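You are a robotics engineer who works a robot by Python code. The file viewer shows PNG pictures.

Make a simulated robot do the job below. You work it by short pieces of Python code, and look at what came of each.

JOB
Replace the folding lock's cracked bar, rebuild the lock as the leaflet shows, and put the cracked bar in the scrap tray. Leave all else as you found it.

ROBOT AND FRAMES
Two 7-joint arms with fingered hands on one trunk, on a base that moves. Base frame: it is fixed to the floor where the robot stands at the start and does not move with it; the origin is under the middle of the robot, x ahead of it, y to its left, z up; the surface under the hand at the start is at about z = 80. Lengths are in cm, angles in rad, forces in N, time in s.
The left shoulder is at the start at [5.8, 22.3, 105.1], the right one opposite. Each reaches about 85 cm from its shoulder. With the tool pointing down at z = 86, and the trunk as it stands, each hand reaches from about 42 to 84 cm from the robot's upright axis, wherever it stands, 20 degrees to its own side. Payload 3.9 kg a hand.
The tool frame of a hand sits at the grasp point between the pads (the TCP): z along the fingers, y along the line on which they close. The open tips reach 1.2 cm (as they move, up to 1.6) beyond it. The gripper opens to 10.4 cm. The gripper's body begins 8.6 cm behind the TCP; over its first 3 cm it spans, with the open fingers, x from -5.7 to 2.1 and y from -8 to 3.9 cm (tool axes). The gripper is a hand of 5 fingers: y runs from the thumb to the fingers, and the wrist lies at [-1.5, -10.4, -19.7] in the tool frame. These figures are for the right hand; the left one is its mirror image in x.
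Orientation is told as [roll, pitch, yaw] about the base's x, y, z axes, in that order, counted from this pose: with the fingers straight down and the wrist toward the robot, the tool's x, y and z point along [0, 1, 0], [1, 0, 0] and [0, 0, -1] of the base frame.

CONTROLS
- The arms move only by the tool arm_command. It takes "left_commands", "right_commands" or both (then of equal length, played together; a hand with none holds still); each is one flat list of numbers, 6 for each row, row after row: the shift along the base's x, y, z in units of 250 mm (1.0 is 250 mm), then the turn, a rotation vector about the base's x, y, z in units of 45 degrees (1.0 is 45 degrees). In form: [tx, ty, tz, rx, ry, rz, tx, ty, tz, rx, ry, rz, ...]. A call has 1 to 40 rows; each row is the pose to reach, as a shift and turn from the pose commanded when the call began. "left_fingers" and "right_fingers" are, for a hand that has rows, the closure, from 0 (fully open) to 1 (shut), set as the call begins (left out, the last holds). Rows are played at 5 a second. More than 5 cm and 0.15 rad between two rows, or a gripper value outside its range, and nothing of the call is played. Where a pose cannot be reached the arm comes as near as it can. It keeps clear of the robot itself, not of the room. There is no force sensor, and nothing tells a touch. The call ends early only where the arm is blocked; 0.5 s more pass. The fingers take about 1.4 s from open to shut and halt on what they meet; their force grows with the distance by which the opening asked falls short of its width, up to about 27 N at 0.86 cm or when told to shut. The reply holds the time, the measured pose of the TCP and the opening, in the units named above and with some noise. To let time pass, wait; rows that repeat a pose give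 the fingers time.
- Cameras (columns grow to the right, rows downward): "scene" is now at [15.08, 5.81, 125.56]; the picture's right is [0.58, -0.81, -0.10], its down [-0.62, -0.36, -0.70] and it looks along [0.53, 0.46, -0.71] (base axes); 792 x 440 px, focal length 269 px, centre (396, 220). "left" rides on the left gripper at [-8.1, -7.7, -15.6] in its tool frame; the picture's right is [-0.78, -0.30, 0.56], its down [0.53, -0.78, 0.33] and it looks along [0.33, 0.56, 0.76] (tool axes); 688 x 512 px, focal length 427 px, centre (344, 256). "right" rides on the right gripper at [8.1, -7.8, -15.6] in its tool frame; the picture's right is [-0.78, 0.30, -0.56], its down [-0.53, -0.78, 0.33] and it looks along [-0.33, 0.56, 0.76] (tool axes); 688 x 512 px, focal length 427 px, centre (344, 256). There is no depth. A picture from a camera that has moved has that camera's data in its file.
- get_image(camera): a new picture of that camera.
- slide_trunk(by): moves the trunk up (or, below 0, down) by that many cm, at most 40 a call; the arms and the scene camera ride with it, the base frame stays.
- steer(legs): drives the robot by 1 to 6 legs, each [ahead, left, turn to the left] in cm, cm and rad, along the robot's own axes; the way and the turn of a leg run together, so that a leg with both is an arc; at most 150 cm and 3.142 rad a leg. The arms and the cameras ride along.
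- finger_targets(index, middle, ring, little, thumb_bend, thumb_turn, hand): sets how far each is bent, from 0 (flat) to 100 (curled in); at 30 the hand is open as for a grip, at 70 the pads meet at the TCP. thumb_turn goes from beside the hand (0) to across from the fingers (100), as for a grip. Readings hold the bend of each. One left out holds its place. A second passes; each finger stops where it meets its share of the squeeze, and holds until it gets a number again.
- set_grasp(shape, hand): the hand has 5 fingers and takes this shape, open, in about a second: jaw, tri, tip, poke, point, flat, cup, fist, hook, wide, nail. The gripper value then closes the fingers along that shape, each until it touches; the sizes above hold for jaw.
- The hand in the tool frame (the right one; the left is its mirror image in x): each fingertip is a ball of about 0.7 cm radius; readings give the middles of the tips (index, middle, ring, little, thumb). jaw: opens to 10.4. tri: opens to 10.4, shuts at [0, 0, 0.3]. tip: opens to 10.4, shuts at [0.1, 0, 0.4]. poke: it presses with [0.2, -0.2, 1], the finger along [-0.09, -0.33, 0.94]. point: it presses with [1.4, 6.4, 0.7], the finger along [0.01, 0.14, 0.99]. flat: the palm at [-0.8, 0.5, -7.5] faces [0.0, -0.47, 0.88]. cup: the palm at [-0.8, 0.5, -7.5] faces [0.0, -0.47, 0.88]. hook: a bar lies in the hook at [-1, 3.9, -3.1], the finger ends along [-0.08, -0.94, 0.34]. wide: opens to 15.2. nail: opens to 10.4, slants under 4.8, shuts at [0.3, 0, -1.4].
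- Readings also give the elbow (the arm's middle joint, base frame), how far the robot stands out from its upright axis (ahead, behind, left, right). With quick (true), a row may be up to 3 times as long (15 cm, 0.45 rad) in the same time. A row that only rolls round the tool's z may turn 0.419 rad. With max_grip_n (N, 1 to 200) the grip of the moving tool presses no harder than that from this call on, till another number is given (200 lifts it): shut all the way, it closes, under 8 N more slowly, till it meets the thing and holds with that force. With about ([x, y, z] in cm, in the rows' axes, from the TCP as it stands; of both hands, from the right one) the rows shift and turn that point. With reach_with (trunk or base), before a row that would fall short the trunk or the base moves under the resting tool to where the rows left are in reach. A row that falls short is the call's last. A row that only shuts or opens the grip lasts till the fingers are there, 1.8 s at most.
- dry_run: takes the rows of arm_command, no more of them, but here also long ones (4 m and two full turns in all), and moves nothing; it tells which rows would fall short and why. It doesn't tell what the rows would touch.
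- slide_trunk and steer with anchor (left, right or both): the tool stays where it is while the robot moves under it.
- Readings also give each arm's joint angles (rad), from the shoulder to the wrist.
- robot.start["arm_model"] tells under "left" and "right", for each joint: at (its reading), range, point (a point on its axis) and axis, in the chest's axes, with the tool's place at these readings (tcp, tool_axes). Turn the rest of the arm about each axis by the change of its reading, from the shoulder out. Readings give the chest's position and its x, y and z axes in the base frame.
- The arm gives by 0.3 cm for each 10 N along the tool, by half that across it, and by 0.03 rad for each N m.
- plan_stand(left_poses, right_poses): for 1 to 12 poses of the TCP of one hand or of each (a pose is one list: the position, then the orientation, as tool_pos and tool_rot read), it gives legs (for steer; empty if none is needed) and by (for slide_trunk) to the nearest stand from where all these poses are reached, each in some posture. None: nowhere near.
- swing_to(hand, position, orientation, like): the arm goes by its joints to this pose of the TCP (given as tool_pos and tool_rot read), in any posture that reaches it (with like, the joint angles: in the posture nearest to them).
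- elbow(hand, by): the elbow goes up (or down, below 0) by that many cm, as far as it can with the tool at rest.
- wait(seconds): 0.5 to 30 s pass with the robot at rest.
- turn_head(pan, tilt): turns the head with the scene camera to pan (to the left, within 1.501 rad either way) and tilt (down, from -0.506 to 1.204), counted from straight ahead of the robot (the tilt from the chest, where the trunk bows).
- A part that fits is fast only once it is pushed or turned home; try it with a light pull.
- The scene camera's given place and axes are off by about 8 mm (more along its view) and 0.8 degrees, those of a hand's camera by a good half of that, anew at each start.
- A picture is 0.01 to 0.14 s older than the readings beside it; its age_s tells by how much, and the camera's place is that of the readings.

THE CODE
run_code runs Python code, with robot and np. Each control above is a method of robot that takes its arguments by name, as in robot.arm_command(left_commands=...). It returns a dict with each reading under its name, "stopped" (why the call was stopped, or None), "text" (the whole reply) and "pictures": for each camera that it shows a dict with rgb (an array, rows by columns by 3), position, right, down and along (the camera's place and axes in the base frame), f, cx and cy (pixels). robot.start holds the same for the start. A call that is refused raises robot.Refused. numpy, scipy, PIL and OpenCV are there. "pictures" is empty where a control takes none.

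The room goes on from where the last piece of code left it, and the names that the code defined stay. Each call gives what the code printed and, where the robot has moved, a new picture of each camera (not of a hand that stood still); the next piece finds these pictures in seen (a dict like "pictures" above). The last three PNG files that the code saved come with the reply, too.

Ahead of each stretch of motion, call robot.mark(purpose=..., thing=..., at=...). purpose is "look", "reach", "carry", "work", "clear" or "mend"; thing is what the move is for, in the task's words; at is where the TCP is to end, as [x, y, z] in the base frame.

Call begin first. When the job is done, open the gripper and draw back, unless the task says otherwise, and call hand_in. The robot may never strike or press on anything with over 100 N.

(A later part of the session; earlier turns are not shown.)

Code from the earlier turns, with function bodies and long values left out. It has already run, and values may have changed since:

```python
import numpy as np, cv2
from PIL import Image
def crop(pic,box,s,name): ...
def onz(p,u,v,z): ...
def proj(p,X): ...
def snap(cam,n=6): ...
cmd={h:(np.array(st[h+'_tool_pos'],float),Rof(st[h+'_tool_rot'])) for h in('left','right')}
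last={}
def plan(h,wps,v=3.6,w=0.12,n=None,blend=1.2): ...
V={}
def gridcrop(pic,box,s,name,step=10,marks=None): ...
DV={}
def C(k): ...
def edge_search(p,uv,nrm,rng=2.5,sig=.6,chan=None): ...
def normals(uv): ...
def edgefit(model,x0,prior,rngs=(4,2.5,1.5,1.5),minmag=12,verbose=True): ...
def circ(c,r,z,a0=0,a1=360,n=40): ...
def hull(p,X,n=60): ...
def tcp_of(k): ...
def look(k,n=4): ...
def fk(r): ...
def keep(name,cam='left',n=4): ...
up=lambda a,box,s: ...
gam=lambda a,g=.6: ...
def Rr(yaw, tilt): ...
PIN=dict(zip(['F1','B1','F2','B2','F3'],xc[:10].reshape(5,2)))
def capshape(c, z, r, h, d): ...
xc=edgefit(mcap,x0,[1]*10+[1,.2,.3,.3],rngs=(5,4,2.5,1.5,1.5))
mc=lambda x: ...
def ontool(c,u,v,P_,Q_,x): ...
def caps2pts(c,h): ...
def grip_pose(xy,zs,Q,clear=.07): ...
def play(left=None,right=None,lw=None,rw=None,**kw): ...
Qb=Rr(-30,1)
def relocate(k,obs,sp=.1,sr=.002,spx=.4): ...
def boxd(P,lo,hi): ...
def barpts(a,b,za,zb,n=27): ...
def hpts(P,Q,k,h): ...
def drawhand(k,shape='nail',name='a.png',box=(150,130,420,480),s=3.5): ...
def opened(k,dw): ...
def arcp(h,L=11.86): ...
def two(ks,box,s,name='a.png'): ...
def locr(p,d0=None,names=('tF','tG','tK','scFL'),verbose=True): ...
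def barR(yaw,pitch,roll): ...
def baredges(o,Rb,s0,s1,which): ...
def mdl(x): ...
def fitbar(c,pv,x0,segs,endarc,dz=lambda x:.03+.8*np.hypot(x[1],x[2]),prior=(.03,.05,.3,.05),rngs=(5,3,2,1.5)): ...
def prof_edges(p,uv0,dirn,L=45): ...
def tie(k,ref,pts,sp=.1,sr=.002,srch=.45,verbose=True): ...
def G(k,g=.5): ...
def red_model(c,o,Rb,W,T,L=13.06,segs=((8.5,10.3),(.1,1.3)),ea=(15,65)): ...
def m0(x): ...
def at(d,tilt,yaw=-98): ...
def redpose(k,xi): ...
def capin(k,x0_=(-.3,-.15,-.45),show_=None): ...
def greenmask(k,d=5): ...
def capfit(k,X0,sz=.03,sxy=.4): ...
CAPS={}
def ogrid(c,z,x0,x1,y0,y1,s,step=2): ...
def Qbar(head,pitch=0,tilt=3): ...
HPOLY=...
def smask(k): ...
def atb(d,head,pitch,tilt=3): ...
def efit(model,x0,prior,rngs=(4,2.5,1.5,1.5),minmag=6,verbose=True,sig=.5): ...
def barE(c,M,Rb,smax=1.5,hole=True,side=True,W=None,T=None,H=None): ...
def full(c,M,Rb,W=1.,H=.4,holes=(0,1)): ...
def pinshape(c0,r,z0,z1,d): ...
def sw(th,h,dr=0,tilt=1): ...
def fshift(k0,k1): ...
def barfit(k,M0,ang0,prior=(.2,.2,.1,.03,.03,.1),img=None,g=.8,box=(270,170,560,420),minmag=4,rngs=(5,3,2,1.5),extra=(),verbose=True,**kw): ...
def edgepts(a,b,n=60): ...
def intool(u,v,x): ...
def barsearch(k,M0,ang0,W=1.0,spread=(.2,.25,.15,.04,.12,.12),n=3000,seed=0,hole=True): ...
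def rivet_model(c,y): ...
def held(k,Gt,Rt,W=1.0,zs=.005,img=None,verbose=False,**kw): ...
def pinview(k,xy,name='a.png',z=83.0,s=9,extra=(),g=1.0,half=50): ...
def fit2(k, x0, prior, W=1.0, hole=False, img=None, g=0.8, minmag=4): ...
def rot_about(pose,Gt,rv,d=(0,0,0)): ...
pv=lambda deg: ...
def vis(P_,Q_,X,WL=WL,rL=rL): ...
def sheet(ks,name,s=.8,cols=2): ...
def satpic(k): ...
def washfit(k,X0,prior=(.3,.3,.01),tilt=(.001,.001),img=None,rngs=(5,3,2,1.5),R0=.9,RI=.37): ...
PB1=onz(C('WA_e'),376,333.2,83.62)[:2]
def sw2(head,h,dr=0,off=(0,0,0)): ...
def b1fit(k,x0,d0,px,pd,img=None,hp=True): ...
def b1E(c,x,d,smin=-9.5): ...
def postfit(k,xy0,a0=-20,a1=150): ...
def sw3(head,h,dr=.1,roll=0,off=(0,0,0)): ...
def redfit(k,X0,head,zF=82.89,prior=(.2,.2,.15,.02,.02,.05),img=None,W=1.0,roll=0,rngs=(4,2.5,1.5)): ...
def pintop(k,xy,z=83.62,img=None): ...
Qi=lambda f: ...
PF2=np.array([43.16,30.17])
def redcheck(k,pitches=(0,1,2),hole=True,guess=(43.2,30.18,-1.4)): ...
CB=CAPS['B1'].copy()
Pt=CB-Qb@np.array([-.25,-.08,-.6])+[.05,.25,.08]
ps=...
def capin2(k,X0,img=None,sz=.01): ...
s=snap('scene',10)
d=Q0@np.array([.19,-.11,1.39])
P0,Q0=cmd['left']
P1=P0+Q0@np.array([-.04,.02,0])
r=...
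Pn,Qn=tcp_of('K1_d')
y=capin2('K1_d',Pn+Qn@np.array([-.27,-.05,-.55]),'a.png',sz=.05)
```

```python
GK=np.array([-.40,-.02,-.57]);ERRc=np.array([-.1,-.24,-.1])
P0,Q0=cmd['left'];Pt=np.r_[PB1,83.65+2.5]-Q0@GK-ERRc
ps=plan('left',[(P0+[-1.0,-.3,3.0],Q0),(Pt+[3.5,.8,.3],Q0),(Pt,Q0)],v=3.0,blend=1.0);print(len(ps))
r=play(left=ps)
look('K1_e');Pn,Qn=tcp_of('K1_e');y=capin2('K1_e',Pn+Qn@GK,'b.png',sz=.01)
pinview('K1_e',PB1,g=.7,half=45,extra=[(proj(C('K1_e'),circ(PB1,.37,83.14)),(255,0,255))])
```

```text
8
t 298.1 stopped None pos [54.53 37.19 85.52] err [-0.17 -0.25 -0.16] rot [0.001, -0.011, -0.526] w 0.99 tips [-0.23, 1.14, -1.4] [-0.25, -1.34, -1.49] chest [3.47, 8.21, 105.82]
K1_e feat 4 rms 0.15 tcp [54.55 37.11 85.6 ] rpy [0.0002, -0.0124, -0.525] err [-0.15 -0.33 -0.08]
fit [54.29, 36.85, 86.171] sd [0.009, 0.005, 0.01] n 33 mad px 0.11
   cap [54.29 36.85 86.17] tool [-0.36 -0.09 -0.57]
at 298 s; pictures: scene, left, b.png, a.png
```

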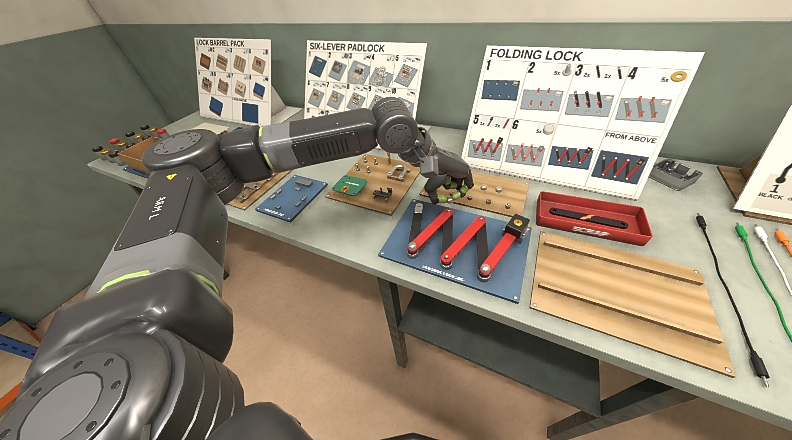

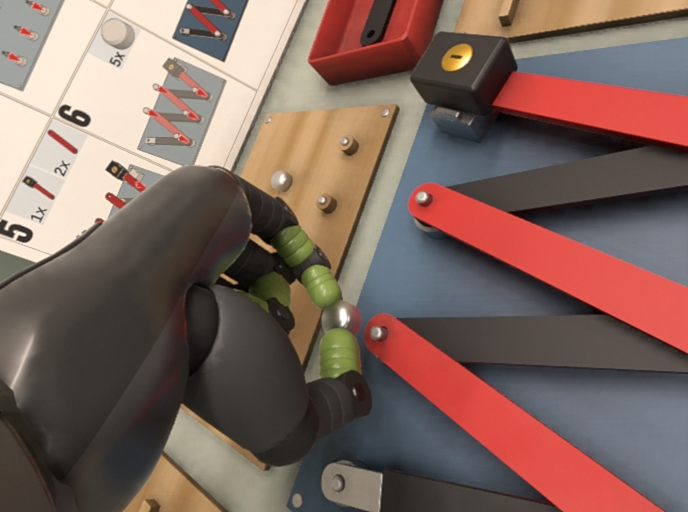

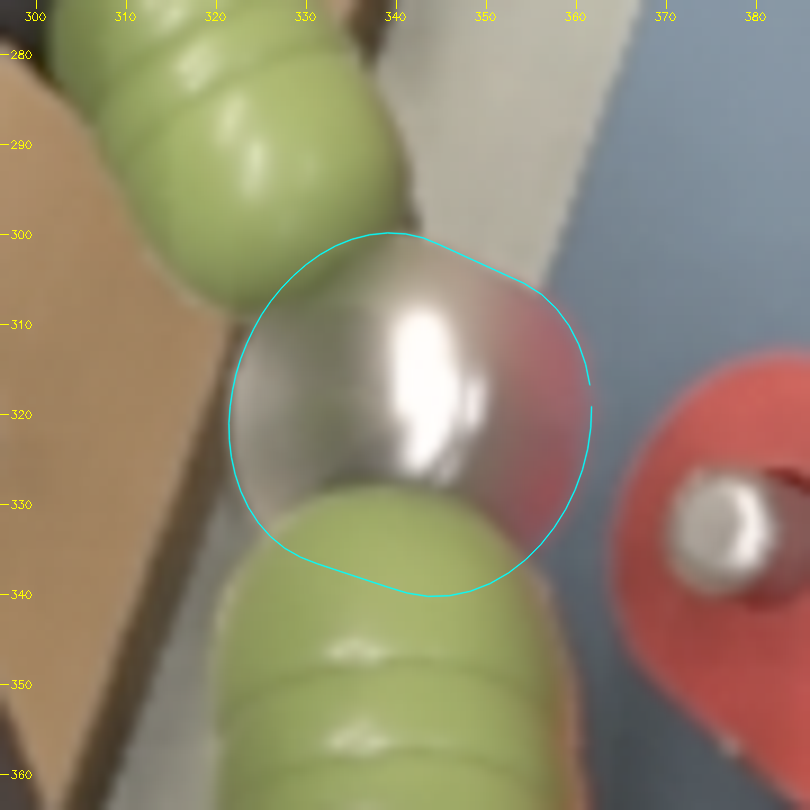

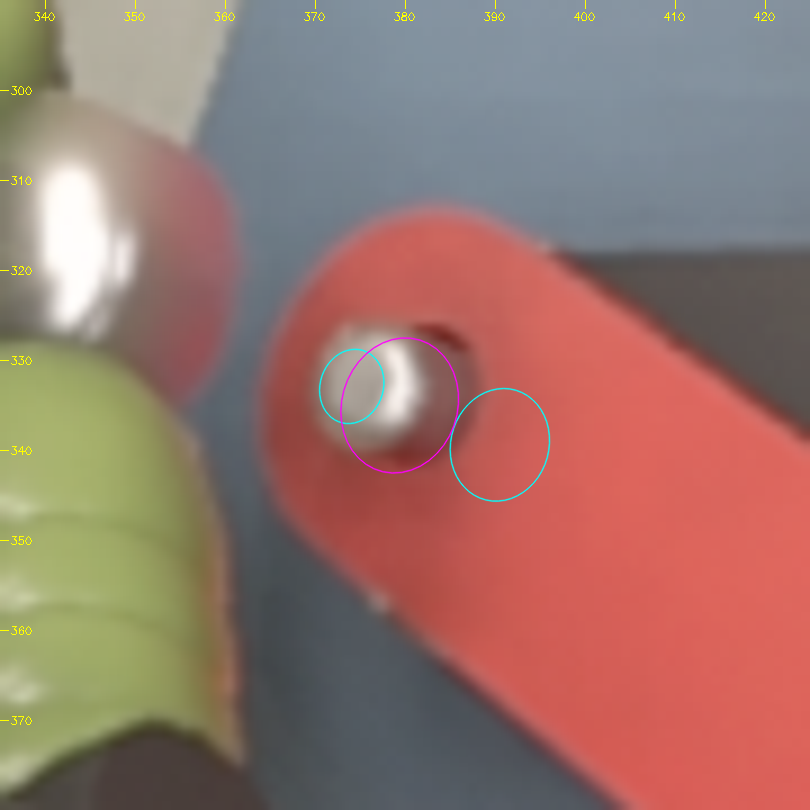

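```python
PB1=onz(C('K1_e'),376.1,332.9,83.62)[:2];print(PB1)
GK=Qn.T@(y-Pn)
P0,Q0=cmd['left'];d=np.r_[PB1,83.97]-y
r=play(left=[(P0+d*f,Q0) for f in (.3,.65,.9,1)])
look('K1_f');Pn,Qn=tcp_of('K1_f');y=capin2('K1_f',Pn+Qn@GK,sz=.01)
print('off',np.r_[PB1,83.65]-y)
TB=[(np.array([57.78,22.91,85.13]),1.0),(np.array([64.96,24.5,80.51]),.6),(np.array([65.87,27.68,81.5]),.35),(np.array([64.76,32.07,81.5]),.35),(np.array([56.3,29.87,83.4]),.55),(np.array([52.46,43.86,82.5]),.6)]
Pn,Qn=tie('K1_f','K1_e',TB,sp=.12);y=capin2('K1_f',Pn+Qn@GK,sz=.01)
print('off',np.r_[PB1,83.65]-y)
pinview('K1_f',PB1,g=.7,half=45,extra=[(proj(C('K1_f'),circ(PB1,1.0,83.14)),(255,0,255))])
```

```text
[54.3  36.81]
t 299.3 stopped None pos [54.4  37.31 83.22] err [-0.31 -0.09 -0.26] rot [-0.001, -0.01, -0.526] w 0.98 tips [-0.23, 1.14, -1.4] [-0.25, -1.34, -1.49] chest [3.47, 8.22, 105.82]
K1_f feat 3 rms 0.1 tcp [54.52 37.18 83.3 ] rpy [-0.0016, -0.01, -0.526] err [-0.19 -0.22 -0.18]
fit [54.232, 36.913, 83.874] sd [0.009, 0.004, 0.01] n 27 mad px 0.13
   cap [54.23 36.91 83.87] tool [-0.38 -0.11 -0.57]
off [ 0.06 -0.1  -0.22]
   [57.78 22.91 85.13] None 0
   [64.96 24.5  80.51] [-0.2  0. ] 0.979
   [65.87 27.68 81.5 ] [-0.1 -0. ] 0.961
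   [64.76 32.07 81.5 ] [-0.1  0. ] 0.982
   [56.3  29.87 83.4 ] [-0.5  0.2] 0.986
   [52.46 43.86 82.5 ] None 0
K1_f [-0.   0.  -0.   0.1 -0.1 -0.   0.1 -0.1] tcp [54.48 37.17 83.33] err [-0.23 -0.23 -0.15] rpy [-0.001, -0.0095, -0.5252]
fit [54.191, 36.902, 83.9] sd [0.009, 0.004, 0.01] n 27 mad px 0.13
   cap [54.19 36.9  83.9 ] tool [-0.38 -0.11 -0.57]
off [ 0.1  -0.09 -0.25]
at 299 s; pictures: scene, left, a.png
```

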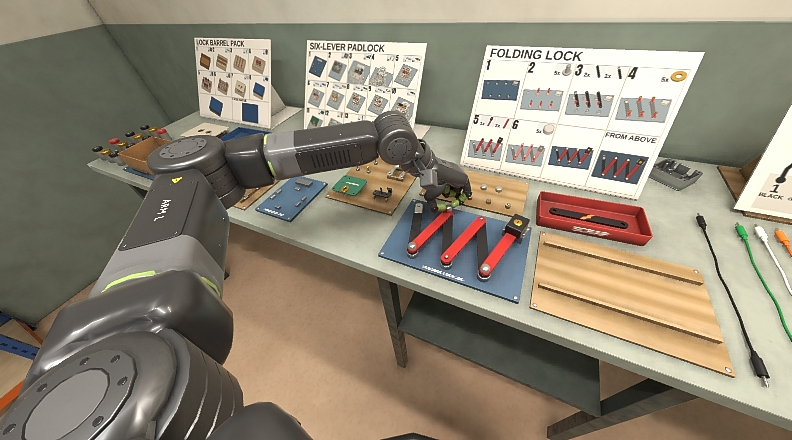

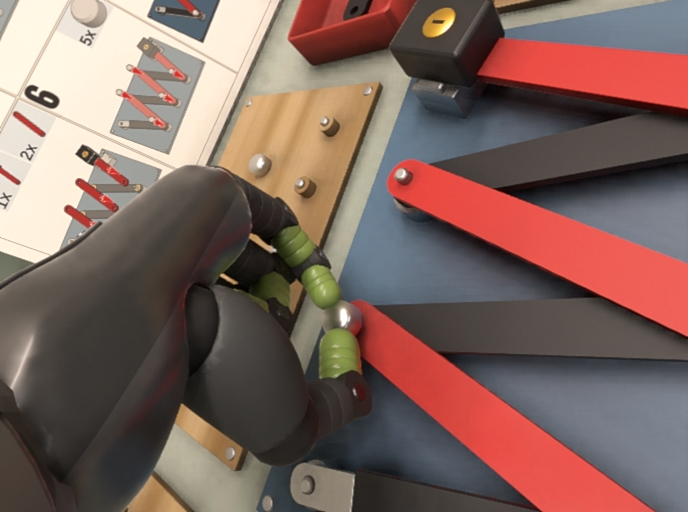

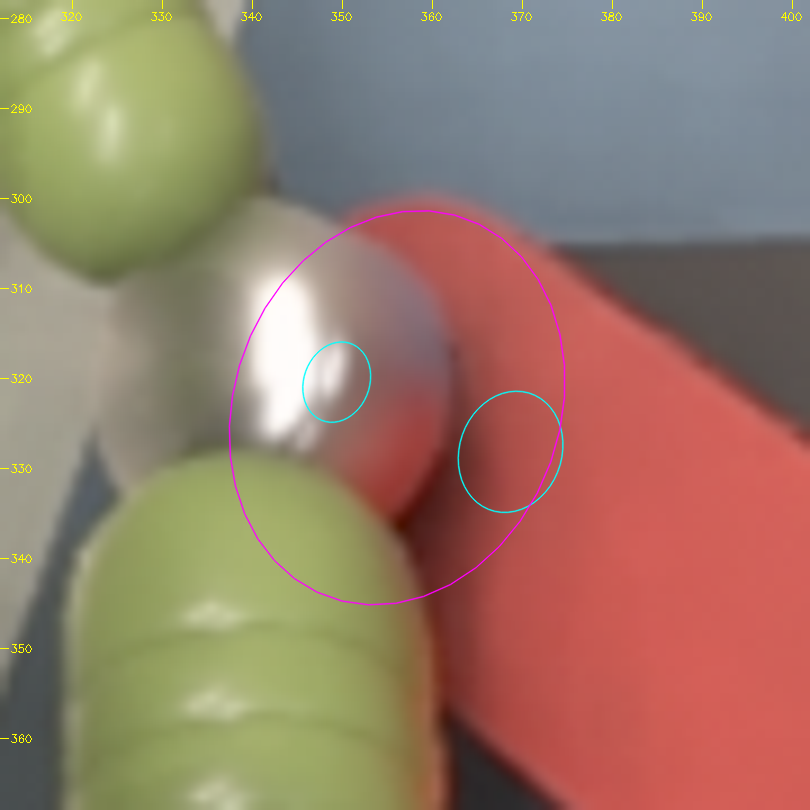

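```python
P0,Q0=cmd['left'];GK=np.array([-.38,-.10,-.57])
r=play(left=[(P0+[.08,-.09,-h],Q0) for h in(.05,.25,.48,.68)])
keep('K1_g');Pn,Qn=tie('K1_g','K1_f',TB,sp=.12,verbose=False);y=capin2('K1_g',Pn+Qn@GK,sz=.01)
print('off',np.r_[PB1,83.14]-y)
two(['K1_f','K1_g'],(290,270,400,370),7,'a.png')
```

```text
t 300.3 stopped None pos [54.58 37.12 82.68] err [-0.21 -0.19 -0.12] rot [-0.001, -0.011, -0.526] w 0.99 tips [-0.23, 1.14, -1.4] [-0.25, -1.34, -1.49] chest [3.45, 8.21, 105.83]
K1_g [-0.   0.1 -0.1 -0.   0.1 -0.   0.  -0. ] tcp [54.6  37.03 82.74] err [-0.19 -0.29 -0.06] rpy [-0.0013, -0.0107, -0.5262]
fit [54.322, 36.761, 83.308] sd [0.01, 0.004, 0.01] n 32 mad px 0.1
   cap [54.32 36.76 83.31] tool [-0.37 -0.1  -0.57]
off [-0.03  0.05 -0.17]
at 300 s; pictures: scene, left, a.png
```

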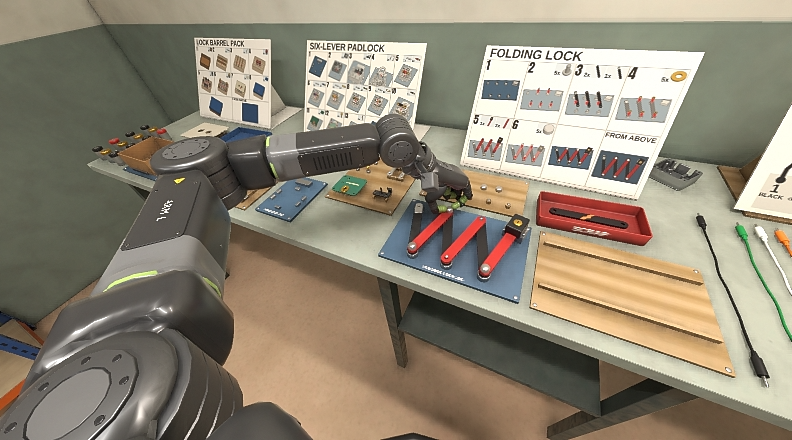

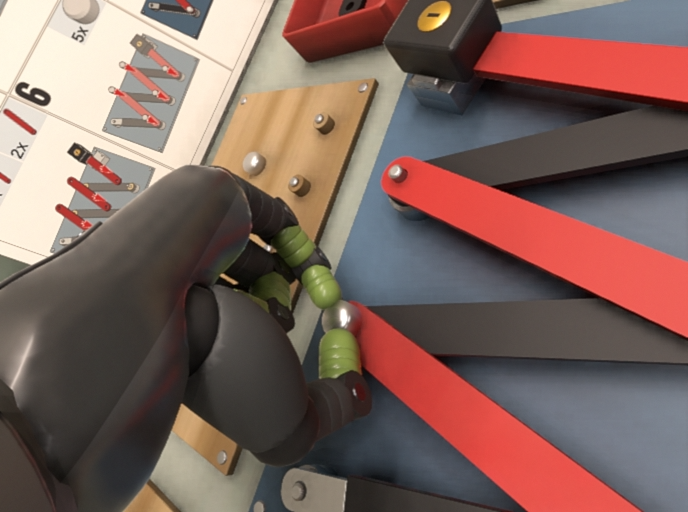

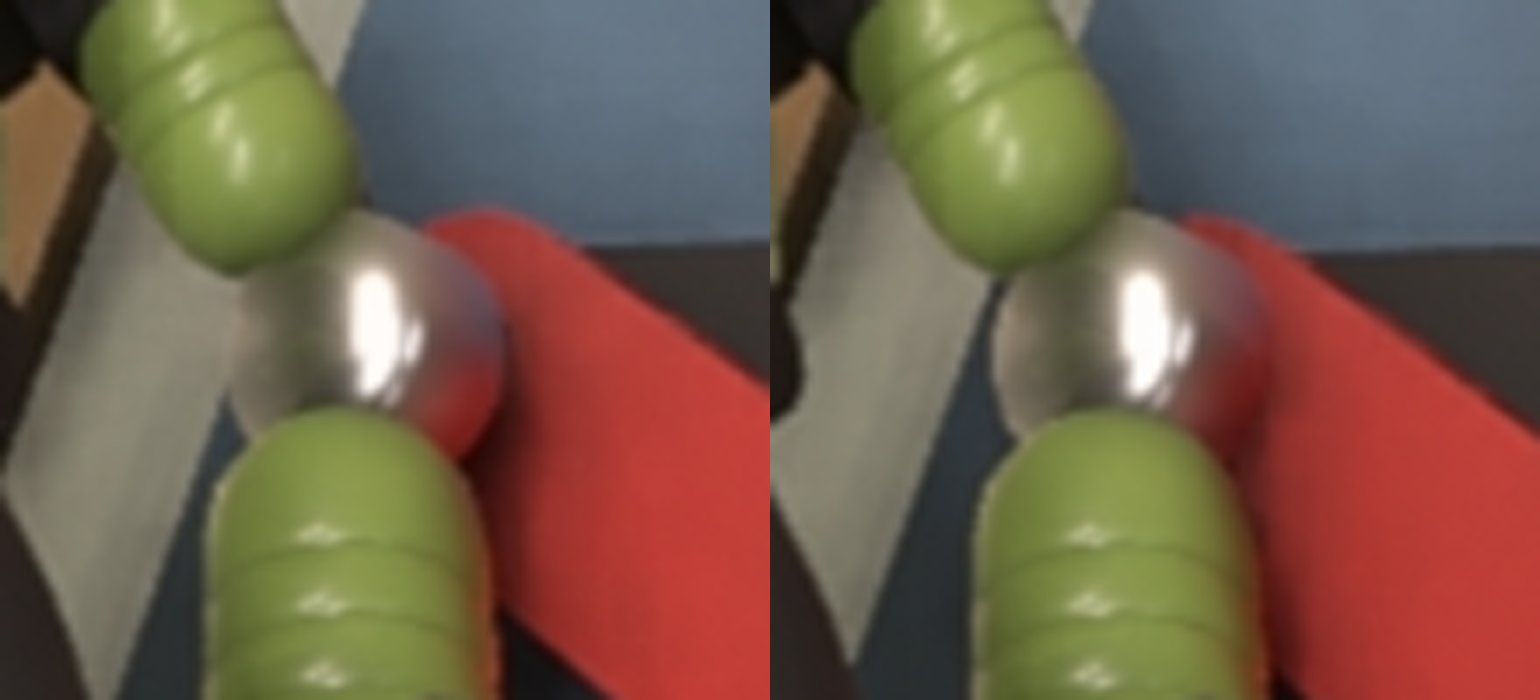

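```python
P0,Q0=cmd['left'];PH=P0.copy()
robot.mark(purpose='work',thing='cap',at=[float(v) for v in P0-[0,0,.2]])
r=play(left=[(P0+[0,.02,-h],Q0) for h in(.15,.4,.65,.87)],lw=0,max_grip_n=12)
keep('K1_h');Pn,Qn=tie('K1_h','K1_f',TB,sp=.12,verbose=False);y=capin2('K1_h',Pn+Qn@GK,sz=.05)
print('off',np.r_[PB1,83.14]-y)
two(['K1_g','K1_h'],(290,270,400,370),7,'a.png')
```

```text
t 301.6 stopped None pos [54.66 37.32 82.34] err [-0.13 -0.01  0.41] rot [-0.001, -0.018, -0.523] w 1.11 tips [-0.23, 1.14, -1.4] [-0.25, -1.34, -1.49] chest [3.31, 8.09, 105.85]
K1_h [-0.   0.1 -0.1 -0.1  0.1 -0.1  0.   0.1] tcp [54.75 37.24 82.39] err [-0.04 -0.09  0.46] rpy [-0.001, -0.0194, -0.5237]
fit [54.281, 36.767, 83.192] sd [0.036, 0.008, 0.047] n 32 mad px 0.09
   cap [54.28 36.77 83.19] tool [-0.65 -0.16 -0.8 ]
off [ 0.01  0.05 -0.05]
at 302 s; pictures: scene, left, a.png
```

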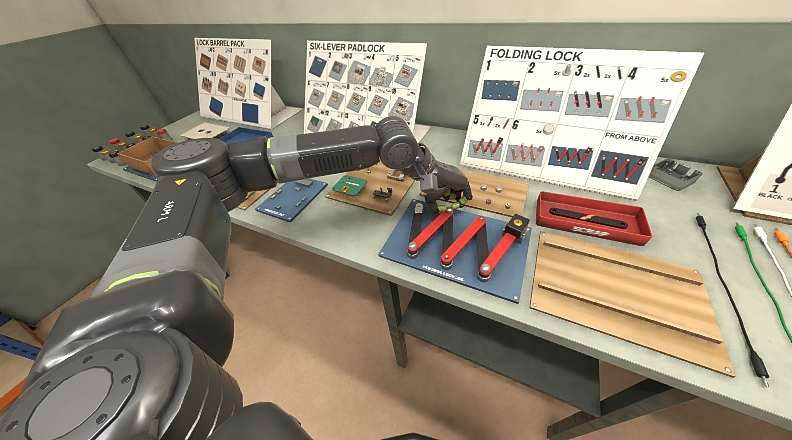

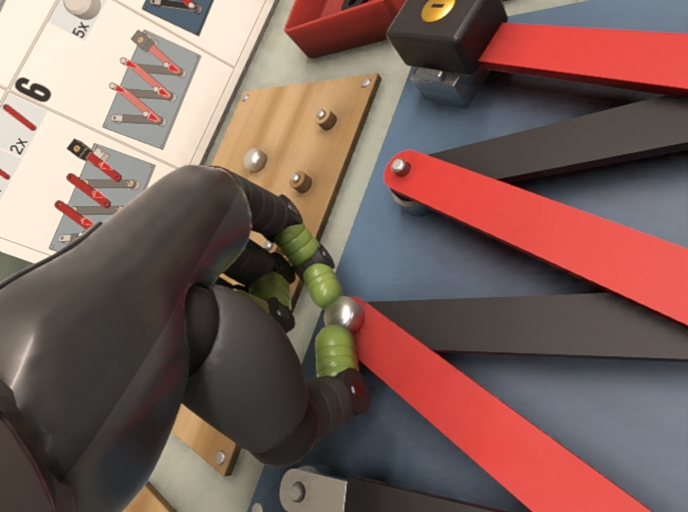

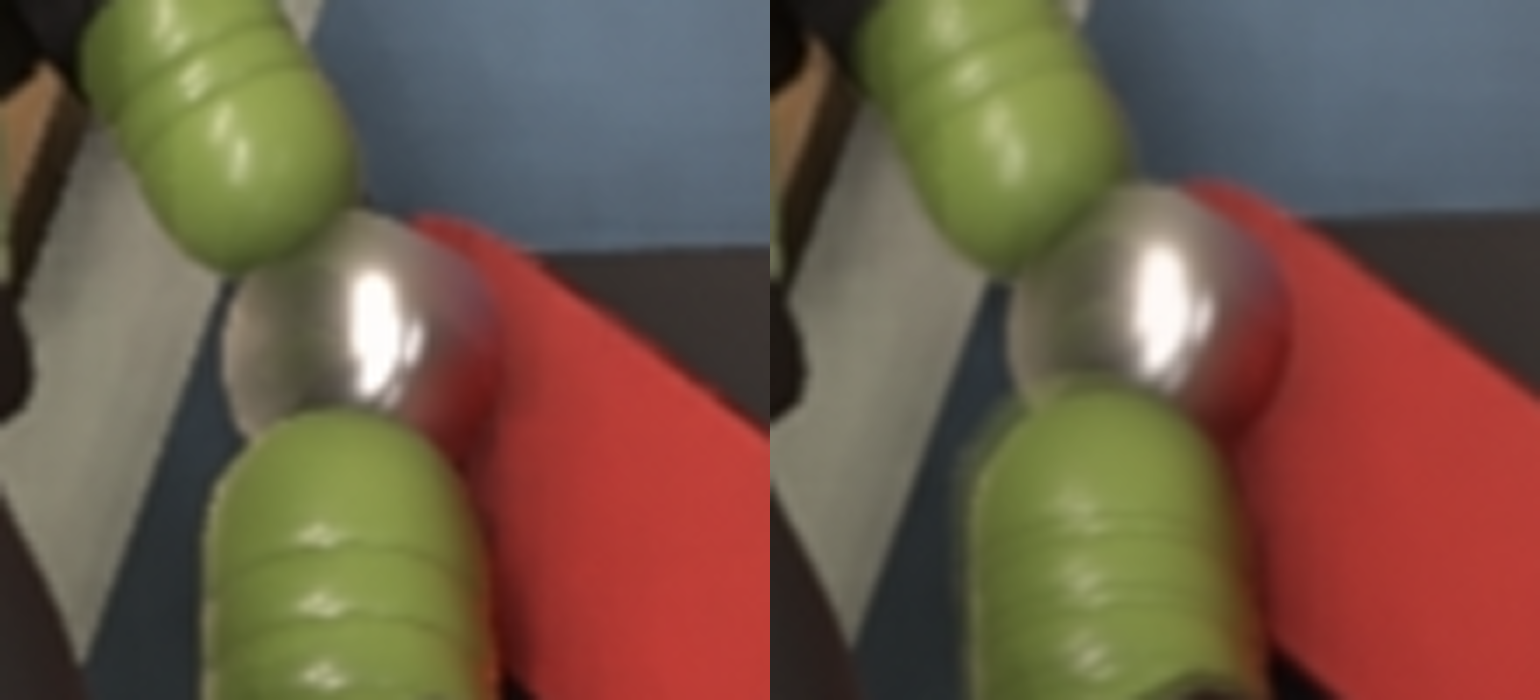

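```python
g=robot.get_image(camera='left');print(g['text'][:600]);last['r']=g if 'left_tool_pos' in g else last['r']
keep('K1_i');Pn,Qn=tie('K1_i','K1_f',TB,sp=.12,verbose=False);y=capin2('K1_i',np.r_[PB1,83.15],sz=.05)
print('off',np.r_[PB1,83.14]-y)
two(['K1_h','K1_i'],(290,270,400,370),7,'a.png')
```

```text
taken
K1_i [-0.   0.  -0.2  0.   0.2 -0.2  0.   0.1] tcp [54.89 37.44 82.34] err [0.1  0.1  0.41] rpy [-0.0017, -0.0195, -0.5227]
fit [54.249, 36.766, 83.208] sd [0.035, 0.008, 0.047] n 36 mad px 0.11
   cap [54.25 36.77 83.21] tool [-0.9  -0.2  -0.87]
off [ 0.05  0.05 -0.07]
at 303 s; pictures: a.png
```

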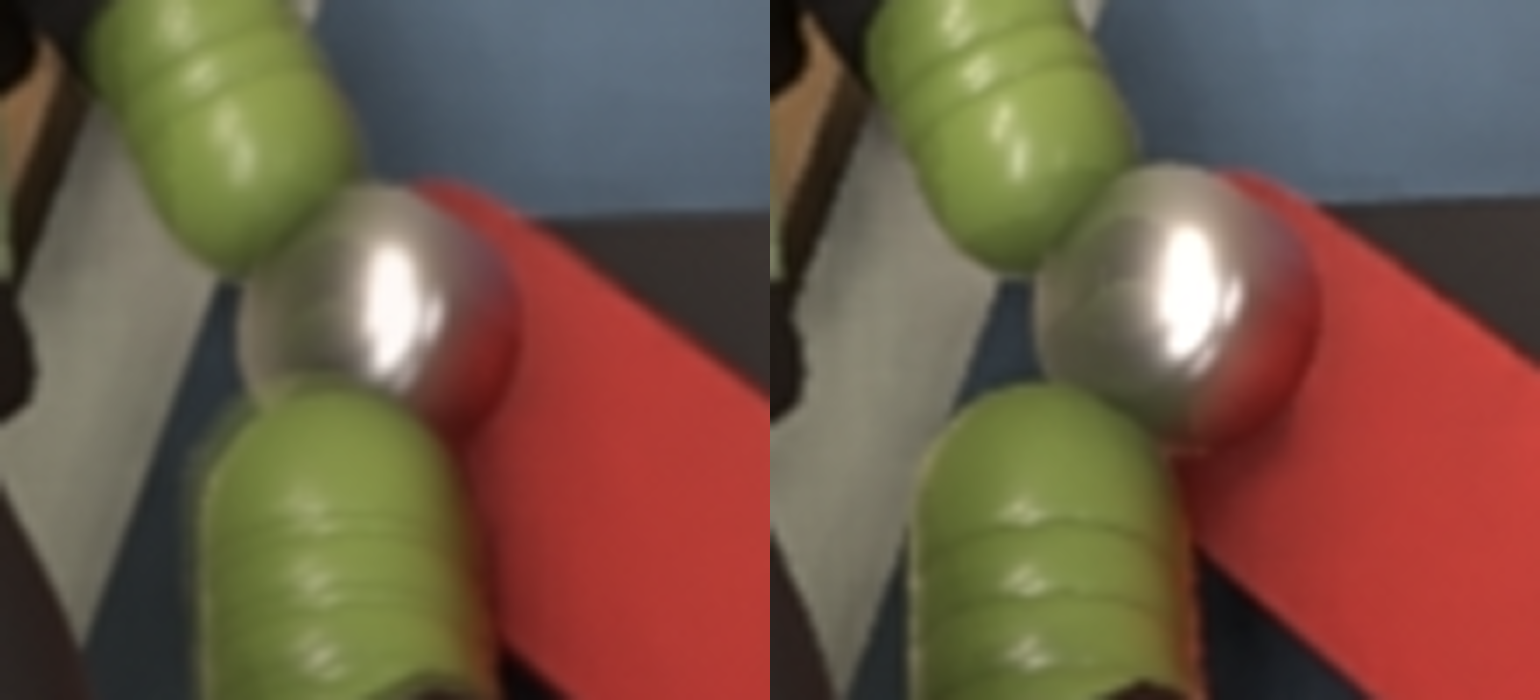

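```python
P0,Q0=cmd['left']
Pc=np.r_[54.29,36.79,83.15]-Q0@np.array([-.27,-.08,-.57])-np.array([-.17,-.24,-.1])
print(P0,Pc)
r=play(left=[(P0+[0,0,.35],Q0),(P0+[0,0,.7],Q0),(Pc+[0,0,.05],Q0),(Pc,Q0)],lw=2.4)
keep('K1_j');Pn,Qn=tie('K1_j','K1_f',TB,sp=.12,verbose=False);y=capin2('K1_j',np.r_[PB1,83.15],'a.png',sz=.05)
```

```text
[54.79 37.33 81.93] [54.67 37.22 82.68]
t 304.1 stopped None pos [54.64 37.13 82.44] err [-0.03 -0.09 -0.24] rot [-0.003, -0.012, -0.526] w 2.51 tips [-0.15, 2.0, -1.3] [-0.29, -2.05, -1.53] chest [3.38, 8.18, 105.66]
K1_j [-0.   0.  -0.1 -0.1 -0.  -0.   0.1  0. ] tcp [54.53 36.95 82.52] err [-0.15 -0.27 -0.16] rpy [-0.0016, -0.0132, -0.5251]
fit [54.219, 36.829, 83.226] sd [0.031, 0.008, 0.04] n 57 mad px 0.16
   cap [54.22 36.83 83.23] tool [-0.26 -0.19 -0.71]
at 304 s; pictures: scene, left, a.png
```

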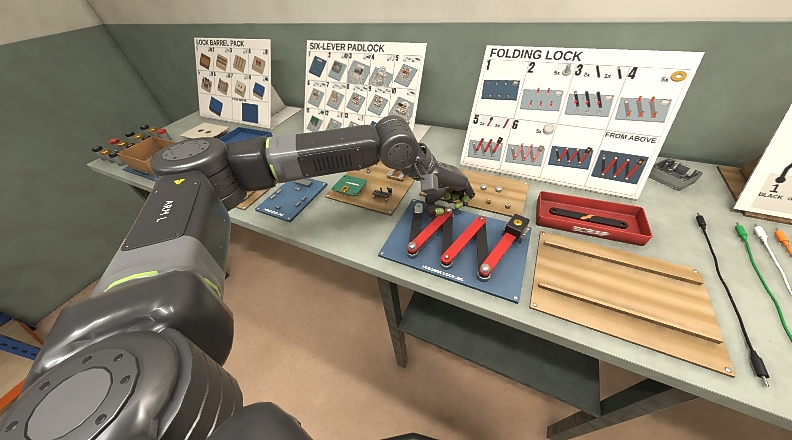

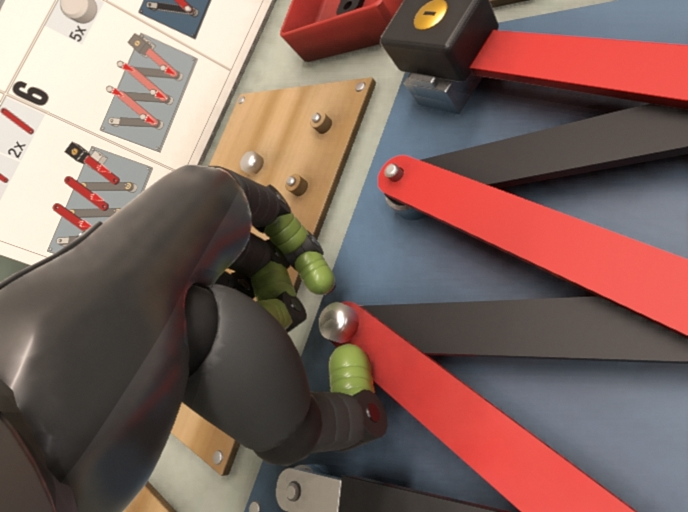

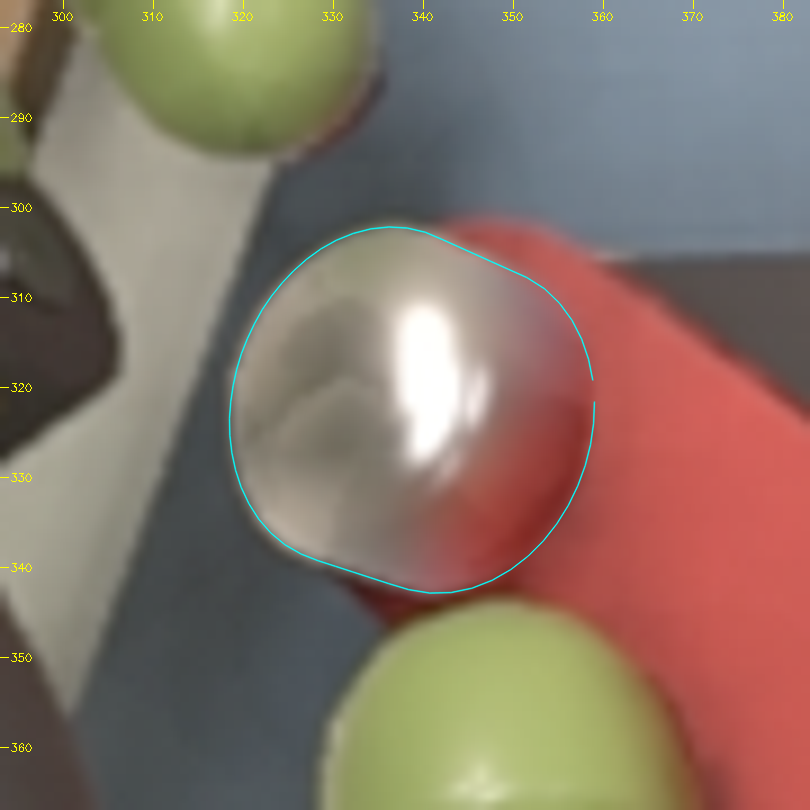

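```python
P0,Q0=cmd['left'];P1=P0+Q0@np.array([-.04,-.08,-.1])
r=play(left=[(P1,Q0)]*5,lw=0,max_grip_n=6)
keep('K1_k');Pn,Qn=tie('K1_k','K1_j',TB,sp=.12,verbose=False);y=capin2('K1_k',y,sz=.05);t0=Qn.T@(y-Pn)
if .8<r['left_grip_width']<1.25 and abs(t0[0]+.28)<.17:
    r=play(left=[(P1+[0,0,h],Q0) for h in(.2,.45)])
    keep('K1_l');Pn,Qn=tie('K1_l','K1_j',TB,sp=.12,verbose=False);y2=capin2('K1_l',Pn+Qn@t0,sz=.05)
    two(['K1_k','K1_l'],(290,270,450,400),5,'a.png')
else: two(['K1_j','K1_k'],(290,270,450,400),5,'a.png')
```

```text
t 305.6 stopped None pos [54.43 36.99 82.77] err [-0.15 -0.24 -0.01] rot [-0.003, -0.012, -0.526] w 0.96 tips [-0.31, 1.16, -1.26] [-0.36, -1.42, -1.52] chest [3.36, 8.18, 105.67]
K1_k [-0.   0.  -0.  -0.   0.   0.   0.1  0. ] tcp [54.37 36.95 82.75] err [-0.22 -0.27 -0.03] rpy [-0.0024, -0.0128, -0.525]
fit [54.208, 36.846, 83.214] sd [0.029, 0.008, 0.036] n 35 mad px 0.12
   cap [54.21 36.85 83.21] tool [-0.17 -0.08 -0.46]
t 306.6 stopped None pos [54.52 37.27 83.13] err [-0.06  0.04 -0.1 ] rot [-0.003, -0.012, -0.526] w 0.94 tips [-0.35, 1.07, -1.3] [-0.32, -1.51, -1.5] chest [3.4, 8.19, 105.66]
K1_l [ 0.1  0.1 -0.1 -0.   0.  -0.1  0.   0. ] tcp [54.42 37.   83.07] err [-0.16 -0.23 -0.16] rpy [-0.0026, -0.0119, -0.5262]
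fit [54.208, 36.895, 83.315] sd [0.045, 0.009, 0.058] n 34 mad px 0.14
   cap [54.21 36.89 83.31] tool [-0.2  -0.13 -0.25]
at 307 s; pictures: scene, left, a.png
```

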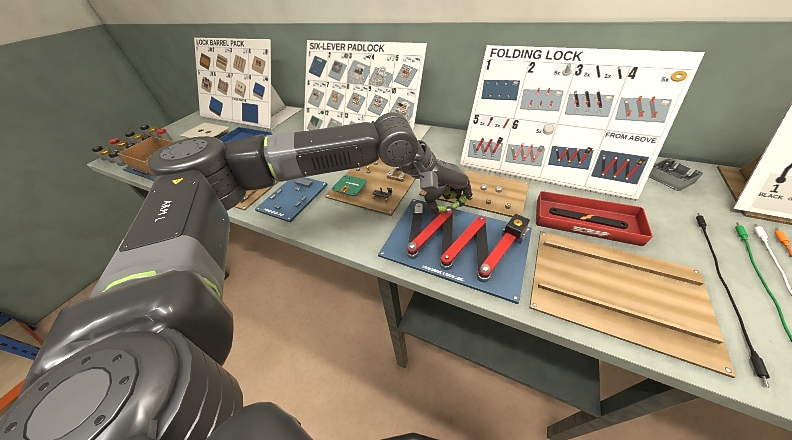

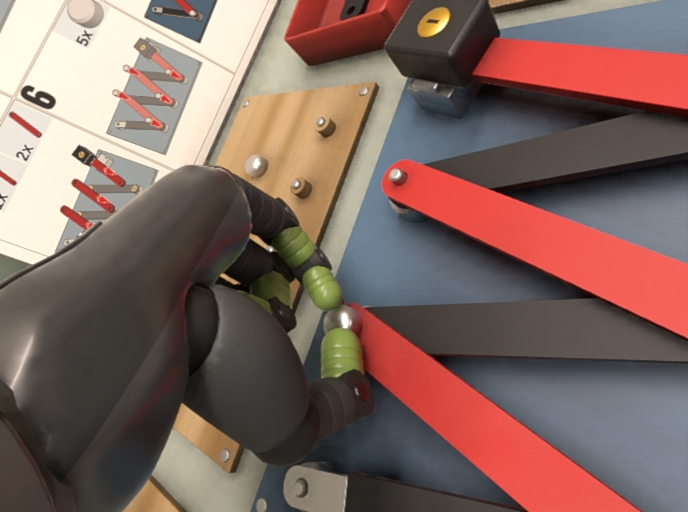

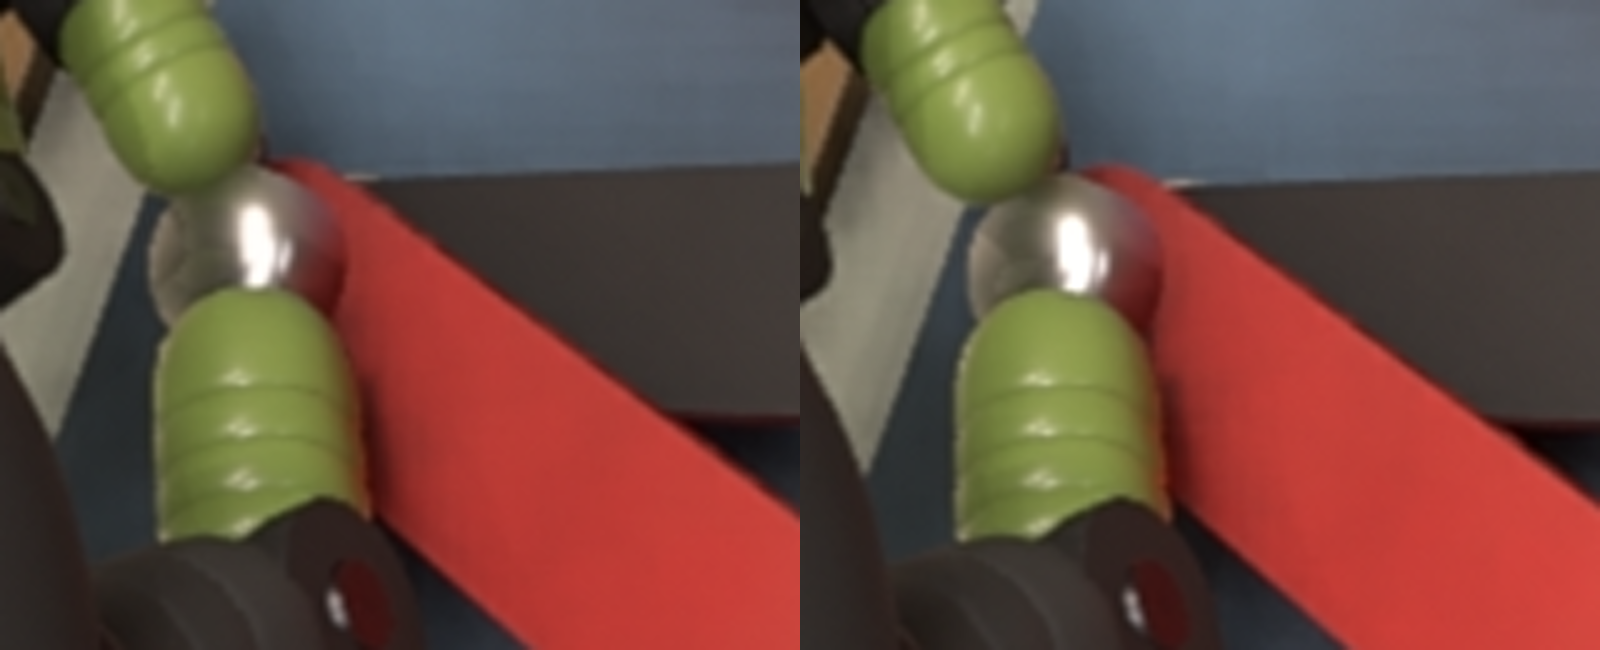

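```python
def lineoff(k,A,B,z,s0,s1,side,rng=3.5):
    A=np.array(A);B=np.array(B);u=(B-A)/np.linalg.norm(B-A);n=np.array([-u[1],u[0]]);s=np.linspace(s0,s1,25)
    X=np.c_[A+s[:,None]*u+side*n,np.full(len(s),z)];c=G(k,.8);uv=proj(c,X);nn=normals(uv);q,mag,ok=edge_search(c,uv,nn,rng)
    e=((q-uv)*nn).sum(1);dz=((proj(c,X+[0,0,.1])-uv)*nn).sum(1)/.1;dl=((proj(c,X+np.r_[n*.1,0])-uv)*nn).sum(1)/.1
    return np.median(e[ok]),np.median(dz),np.median(dl)
for k in ['K1_f','K1_g','K1_j','K1_k','K1_l']:
    print(k,'red1 R',np.round(lineoff(k,PB1,PIN['F1'],83.14,.6,2.5,1),2),'red1 L',np.round(lineoff(k,PB1,PIN['F1'],83.14,3.2,5,-1),2),'black R',np.round(lineoff(k,PB1,PF2,82.51,1.6,4,1),2))
Image.fromarray(np.concatenate([up(gam(V[k]['rgb'],.6),(305,290,385,350),9) for k in ['K1_k','K1_l']],1)).save('a.png')
s=snap('scene',12);crop(s,(425,190,475,235),16,'b.png')
```

```text
K1_f red1 R [ 1.66 -2.53 23.3 ] red1 L [ 0.83 -5.94 25.29] black R [-1.01  6.22 22.34]
K1_g red1 R [ 1.39 -2.89 23.98] red1 L [ 0.58 -6.57 26.08] black R [-1.15  6.41 23.  ]
K1_j red1 R [ 0.86 -3.06 24.13] red1 L [ 0.32 -6.83 26.25] black R [-1.07  6.54 23.12]
K1_k red1 R [ 0.19 -2.96 23.75] red1 L [-0.44 -6.61 25.81] black R [-1.52  6.45 22.75]
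K1_l red1 R [-0.5  -2.78 23.5 ] red1 L [-1.28 -6.3  25.52] black R [-1.39  6.28 22.54]
at 307 s; pictures: a.png, b.png
```

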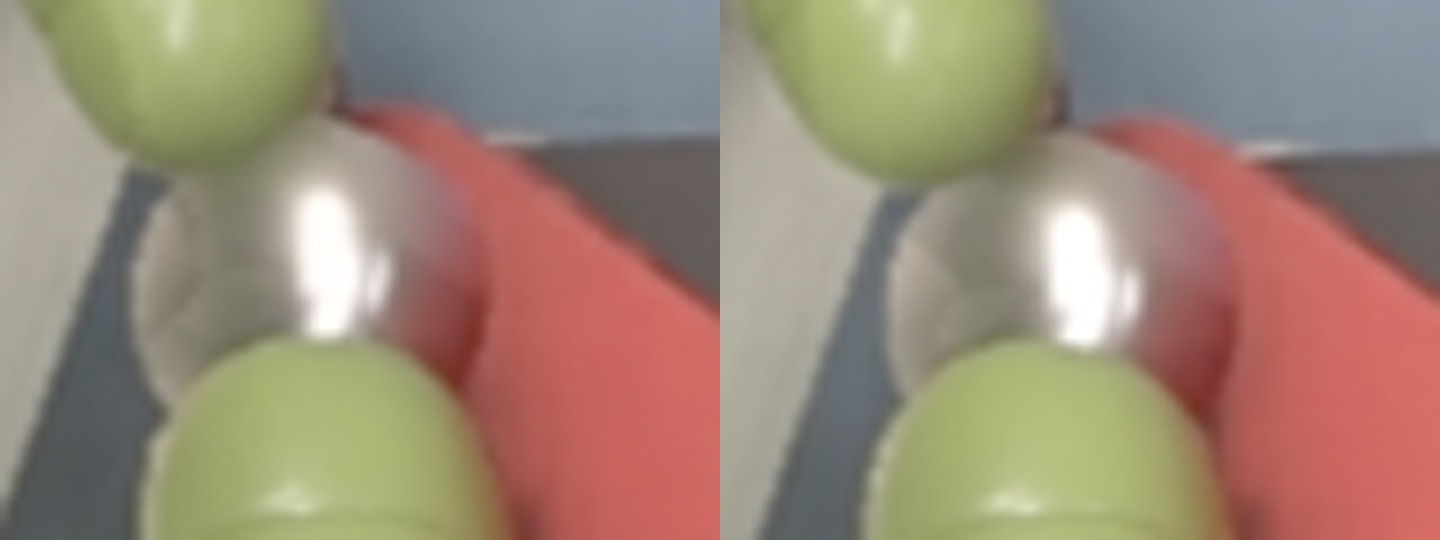

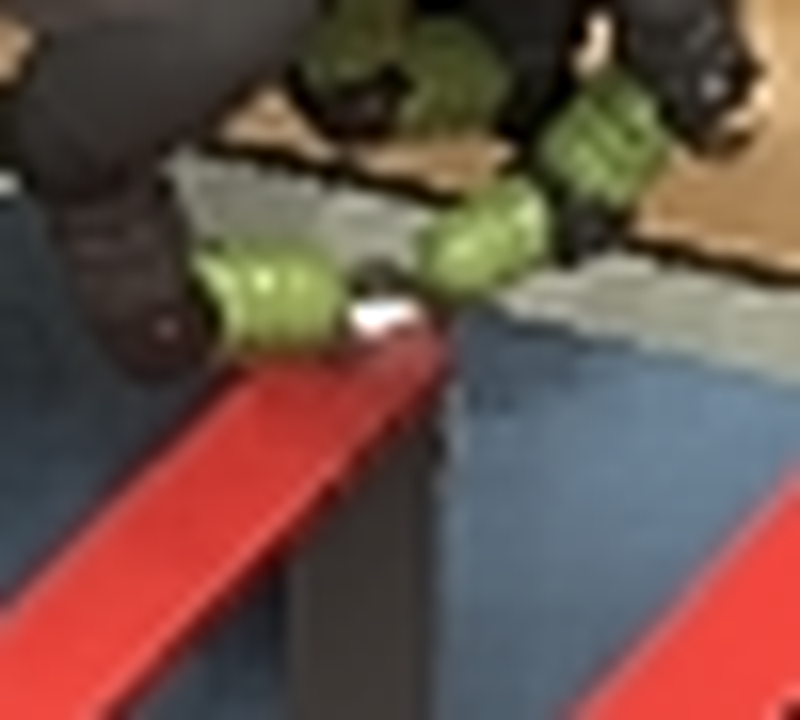

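```python
def capmulti(ks,X0,sz=.3,img=None):
    cs=[]
    for k in ks:
        c=G(k,.7);m=greenmask(k);cv2.fillPoly(m,[HPOLY],1);c['_hm']=m;cs.append(c)
    f=lambda y:[(c,hull(c,y+capshape((0,0),0,*xc[11:]))) for c in cs]
    y=edgefit(f,X0,[.3,.3,sz],rngs=(5,3,2,1.5),minmag=6)
    if img:
        ims=[]
        for c,(_,h) in zip(cs,f(y)):
            u,v=h.mean(0).astype(int);ims.append(gridcrop(c,(u-40,v-40,u+40,v+40),4,'tmp.png',step=100,marks=[(h,(0,255,255))]))
        while len(ims)%5:ims.append(ims[0]*0)
        Image.fromarray(np.concatenate([np.concatenate(ims[i:i+5],1) for i in range(0,len(ims),5)],0)).save(img)
    return y
def visible(X,ks):
    out=[]
    for k in ks:
        if k not in DV:continue
        c=C(k);d=X-c['position']
        if d@c['along']<5:continue
        u,v=proj(c,X+[0,0,.4])
        if 30<u<660 and 25<v<485 and cv2.pointPolygonTest(HPOLY,(float(u),float(v)),True)<-20 and np.linalg.norm(d)<32:out.append(k)
    return out
ks=list(V.keys());i0=ks.index('E2_a');i1=ks.index('B2_a')
XF3=np.r_[PIN['F3'],83.14];XF1=np.r_[PIN['F1'],83.14]
print('F3 before',visible(XF3,ks[:i0]));print('F3 after',visible(XF3,ks[i1:]));print('F1',visible(XF1,ks))
```

```text
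F3 before ['aboveF1', 'F1_86', 'F1_83', 'F1_t', 'F1_t2', 'F1_g', 'F1_p', 'hold0', 'hold1', 'F1_g2', 'F1_p2', 'F1_p3', 'F1_p4', 'F1_r', 'tipopen', 'steered', 'F1_a', 'F1_b', 'F1_c', 'F1_d', 'F1_e', 'F1_f', 'F1_h', 'F1_i', 'F1_j', 'E1_a', 'E1_b', 'E1_c', 'E1_d', 'E1_e', 'E1_f', 'E1_g', 'E1_h', 'E1_i', 'E1_j']
F3 after ['F2_a', 'F2_b', 'F2_d', 'R2_a', 'R2_b', 'R2_c', 'R2_d', 'S1_b', 'S1_c', 'S1_d', 'W2_a', 'W2_b', 'W2_c', 'W2_d', 'W2_e', 'W2_f', 'C_a', 'C_b', 'C_c', 'C_d', 'C_e', 'C_f', 'C_g', 'C_h', 'P_a', 'P_b', 'P_c', 'P_d', 'P_e', 'P_f', 'P_g', 'WB_e', 'WB_f', 'WB_g', 'S2_h', 'S2_i', 'R3_d', 'R3_e', 'R3_f', 'R3_g', 'R3_h']
F1 ['aboveF1', 'F1_86', 'F1_83', 'F1_t', 'F1_t2', 'F1_g', 'F1_p', 'hold0', 'hold1', 'F1_g2', 'F1_p2', 'F1_p3', 'F1_p4', 'F1_r', 'tipopen', 'steered', 'F1_a', 'F1_b', 'F1_c', 'F1_d', 'F1_e', 'F1_f', 'F1_h', 'nail2', 'F1_i', 'F1_j', 'E1_a', 'E1_d', 'E1_e', 'E1_f', 'E1_g', 'E1_h', 'E1_i', 'E1_j', 'R2_a', 'R2_b', 'R2_c', 'R2_d', 'S1_b', 'S1_c', 'S1_d', 'S1_e', 'S1_f', 'S1_g', 'C_a', 'C_b', 'C_c', 'C_d', 'C_e', 'C_f', 'C_g', 'C_h', 'P_a', 'P_b', 'P_c', 'P_d', 'P_e', 'P_f', 'P_g', 'S2_a', 'S2_b', 'S2_c', 'S2_d', 'S2_e', 'S2_f', 'S2_g', 'S2_h', 'S2_i', 'R3_d', 'R3_e', 'R3_f', 'R3_g', 'R3_h']
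at 307 s; pictures: none, as the robot has not moved
```

```python
print('F3 before');capmulti(['aboveF1','F1_86','F1_a','F1_r','E1_a','E1_j'],XF3,img='a.png')
print('F3 after');capmulti(['P_a','P_g','WB_e','WB_g','W2_a','R3_d','R3_h','S2_i'],XF3+[0,0,.1],img='b.png')
print('F1');capmulti(['P_a','P_g','S2_a','S2_i','R3_h','E1_a'],XF1,img='c.png')
```

```text
F3 before
fit [45.034, 23.167, 83.149] sd [0.005, 0.003, 0.007] n 320 mad px 0.17
F3 after
fit [45.056, 23.186, 83.168] sd [0.002, 0.002, 0.003] n 464 mad px 0.21
F1
fit [41.274, 37.165, 83.155] sd [0.002, 0.002, 0.005] n 277 mad px 0.4
at 307 s; pictures: b.png, tmp.png, c.png
```

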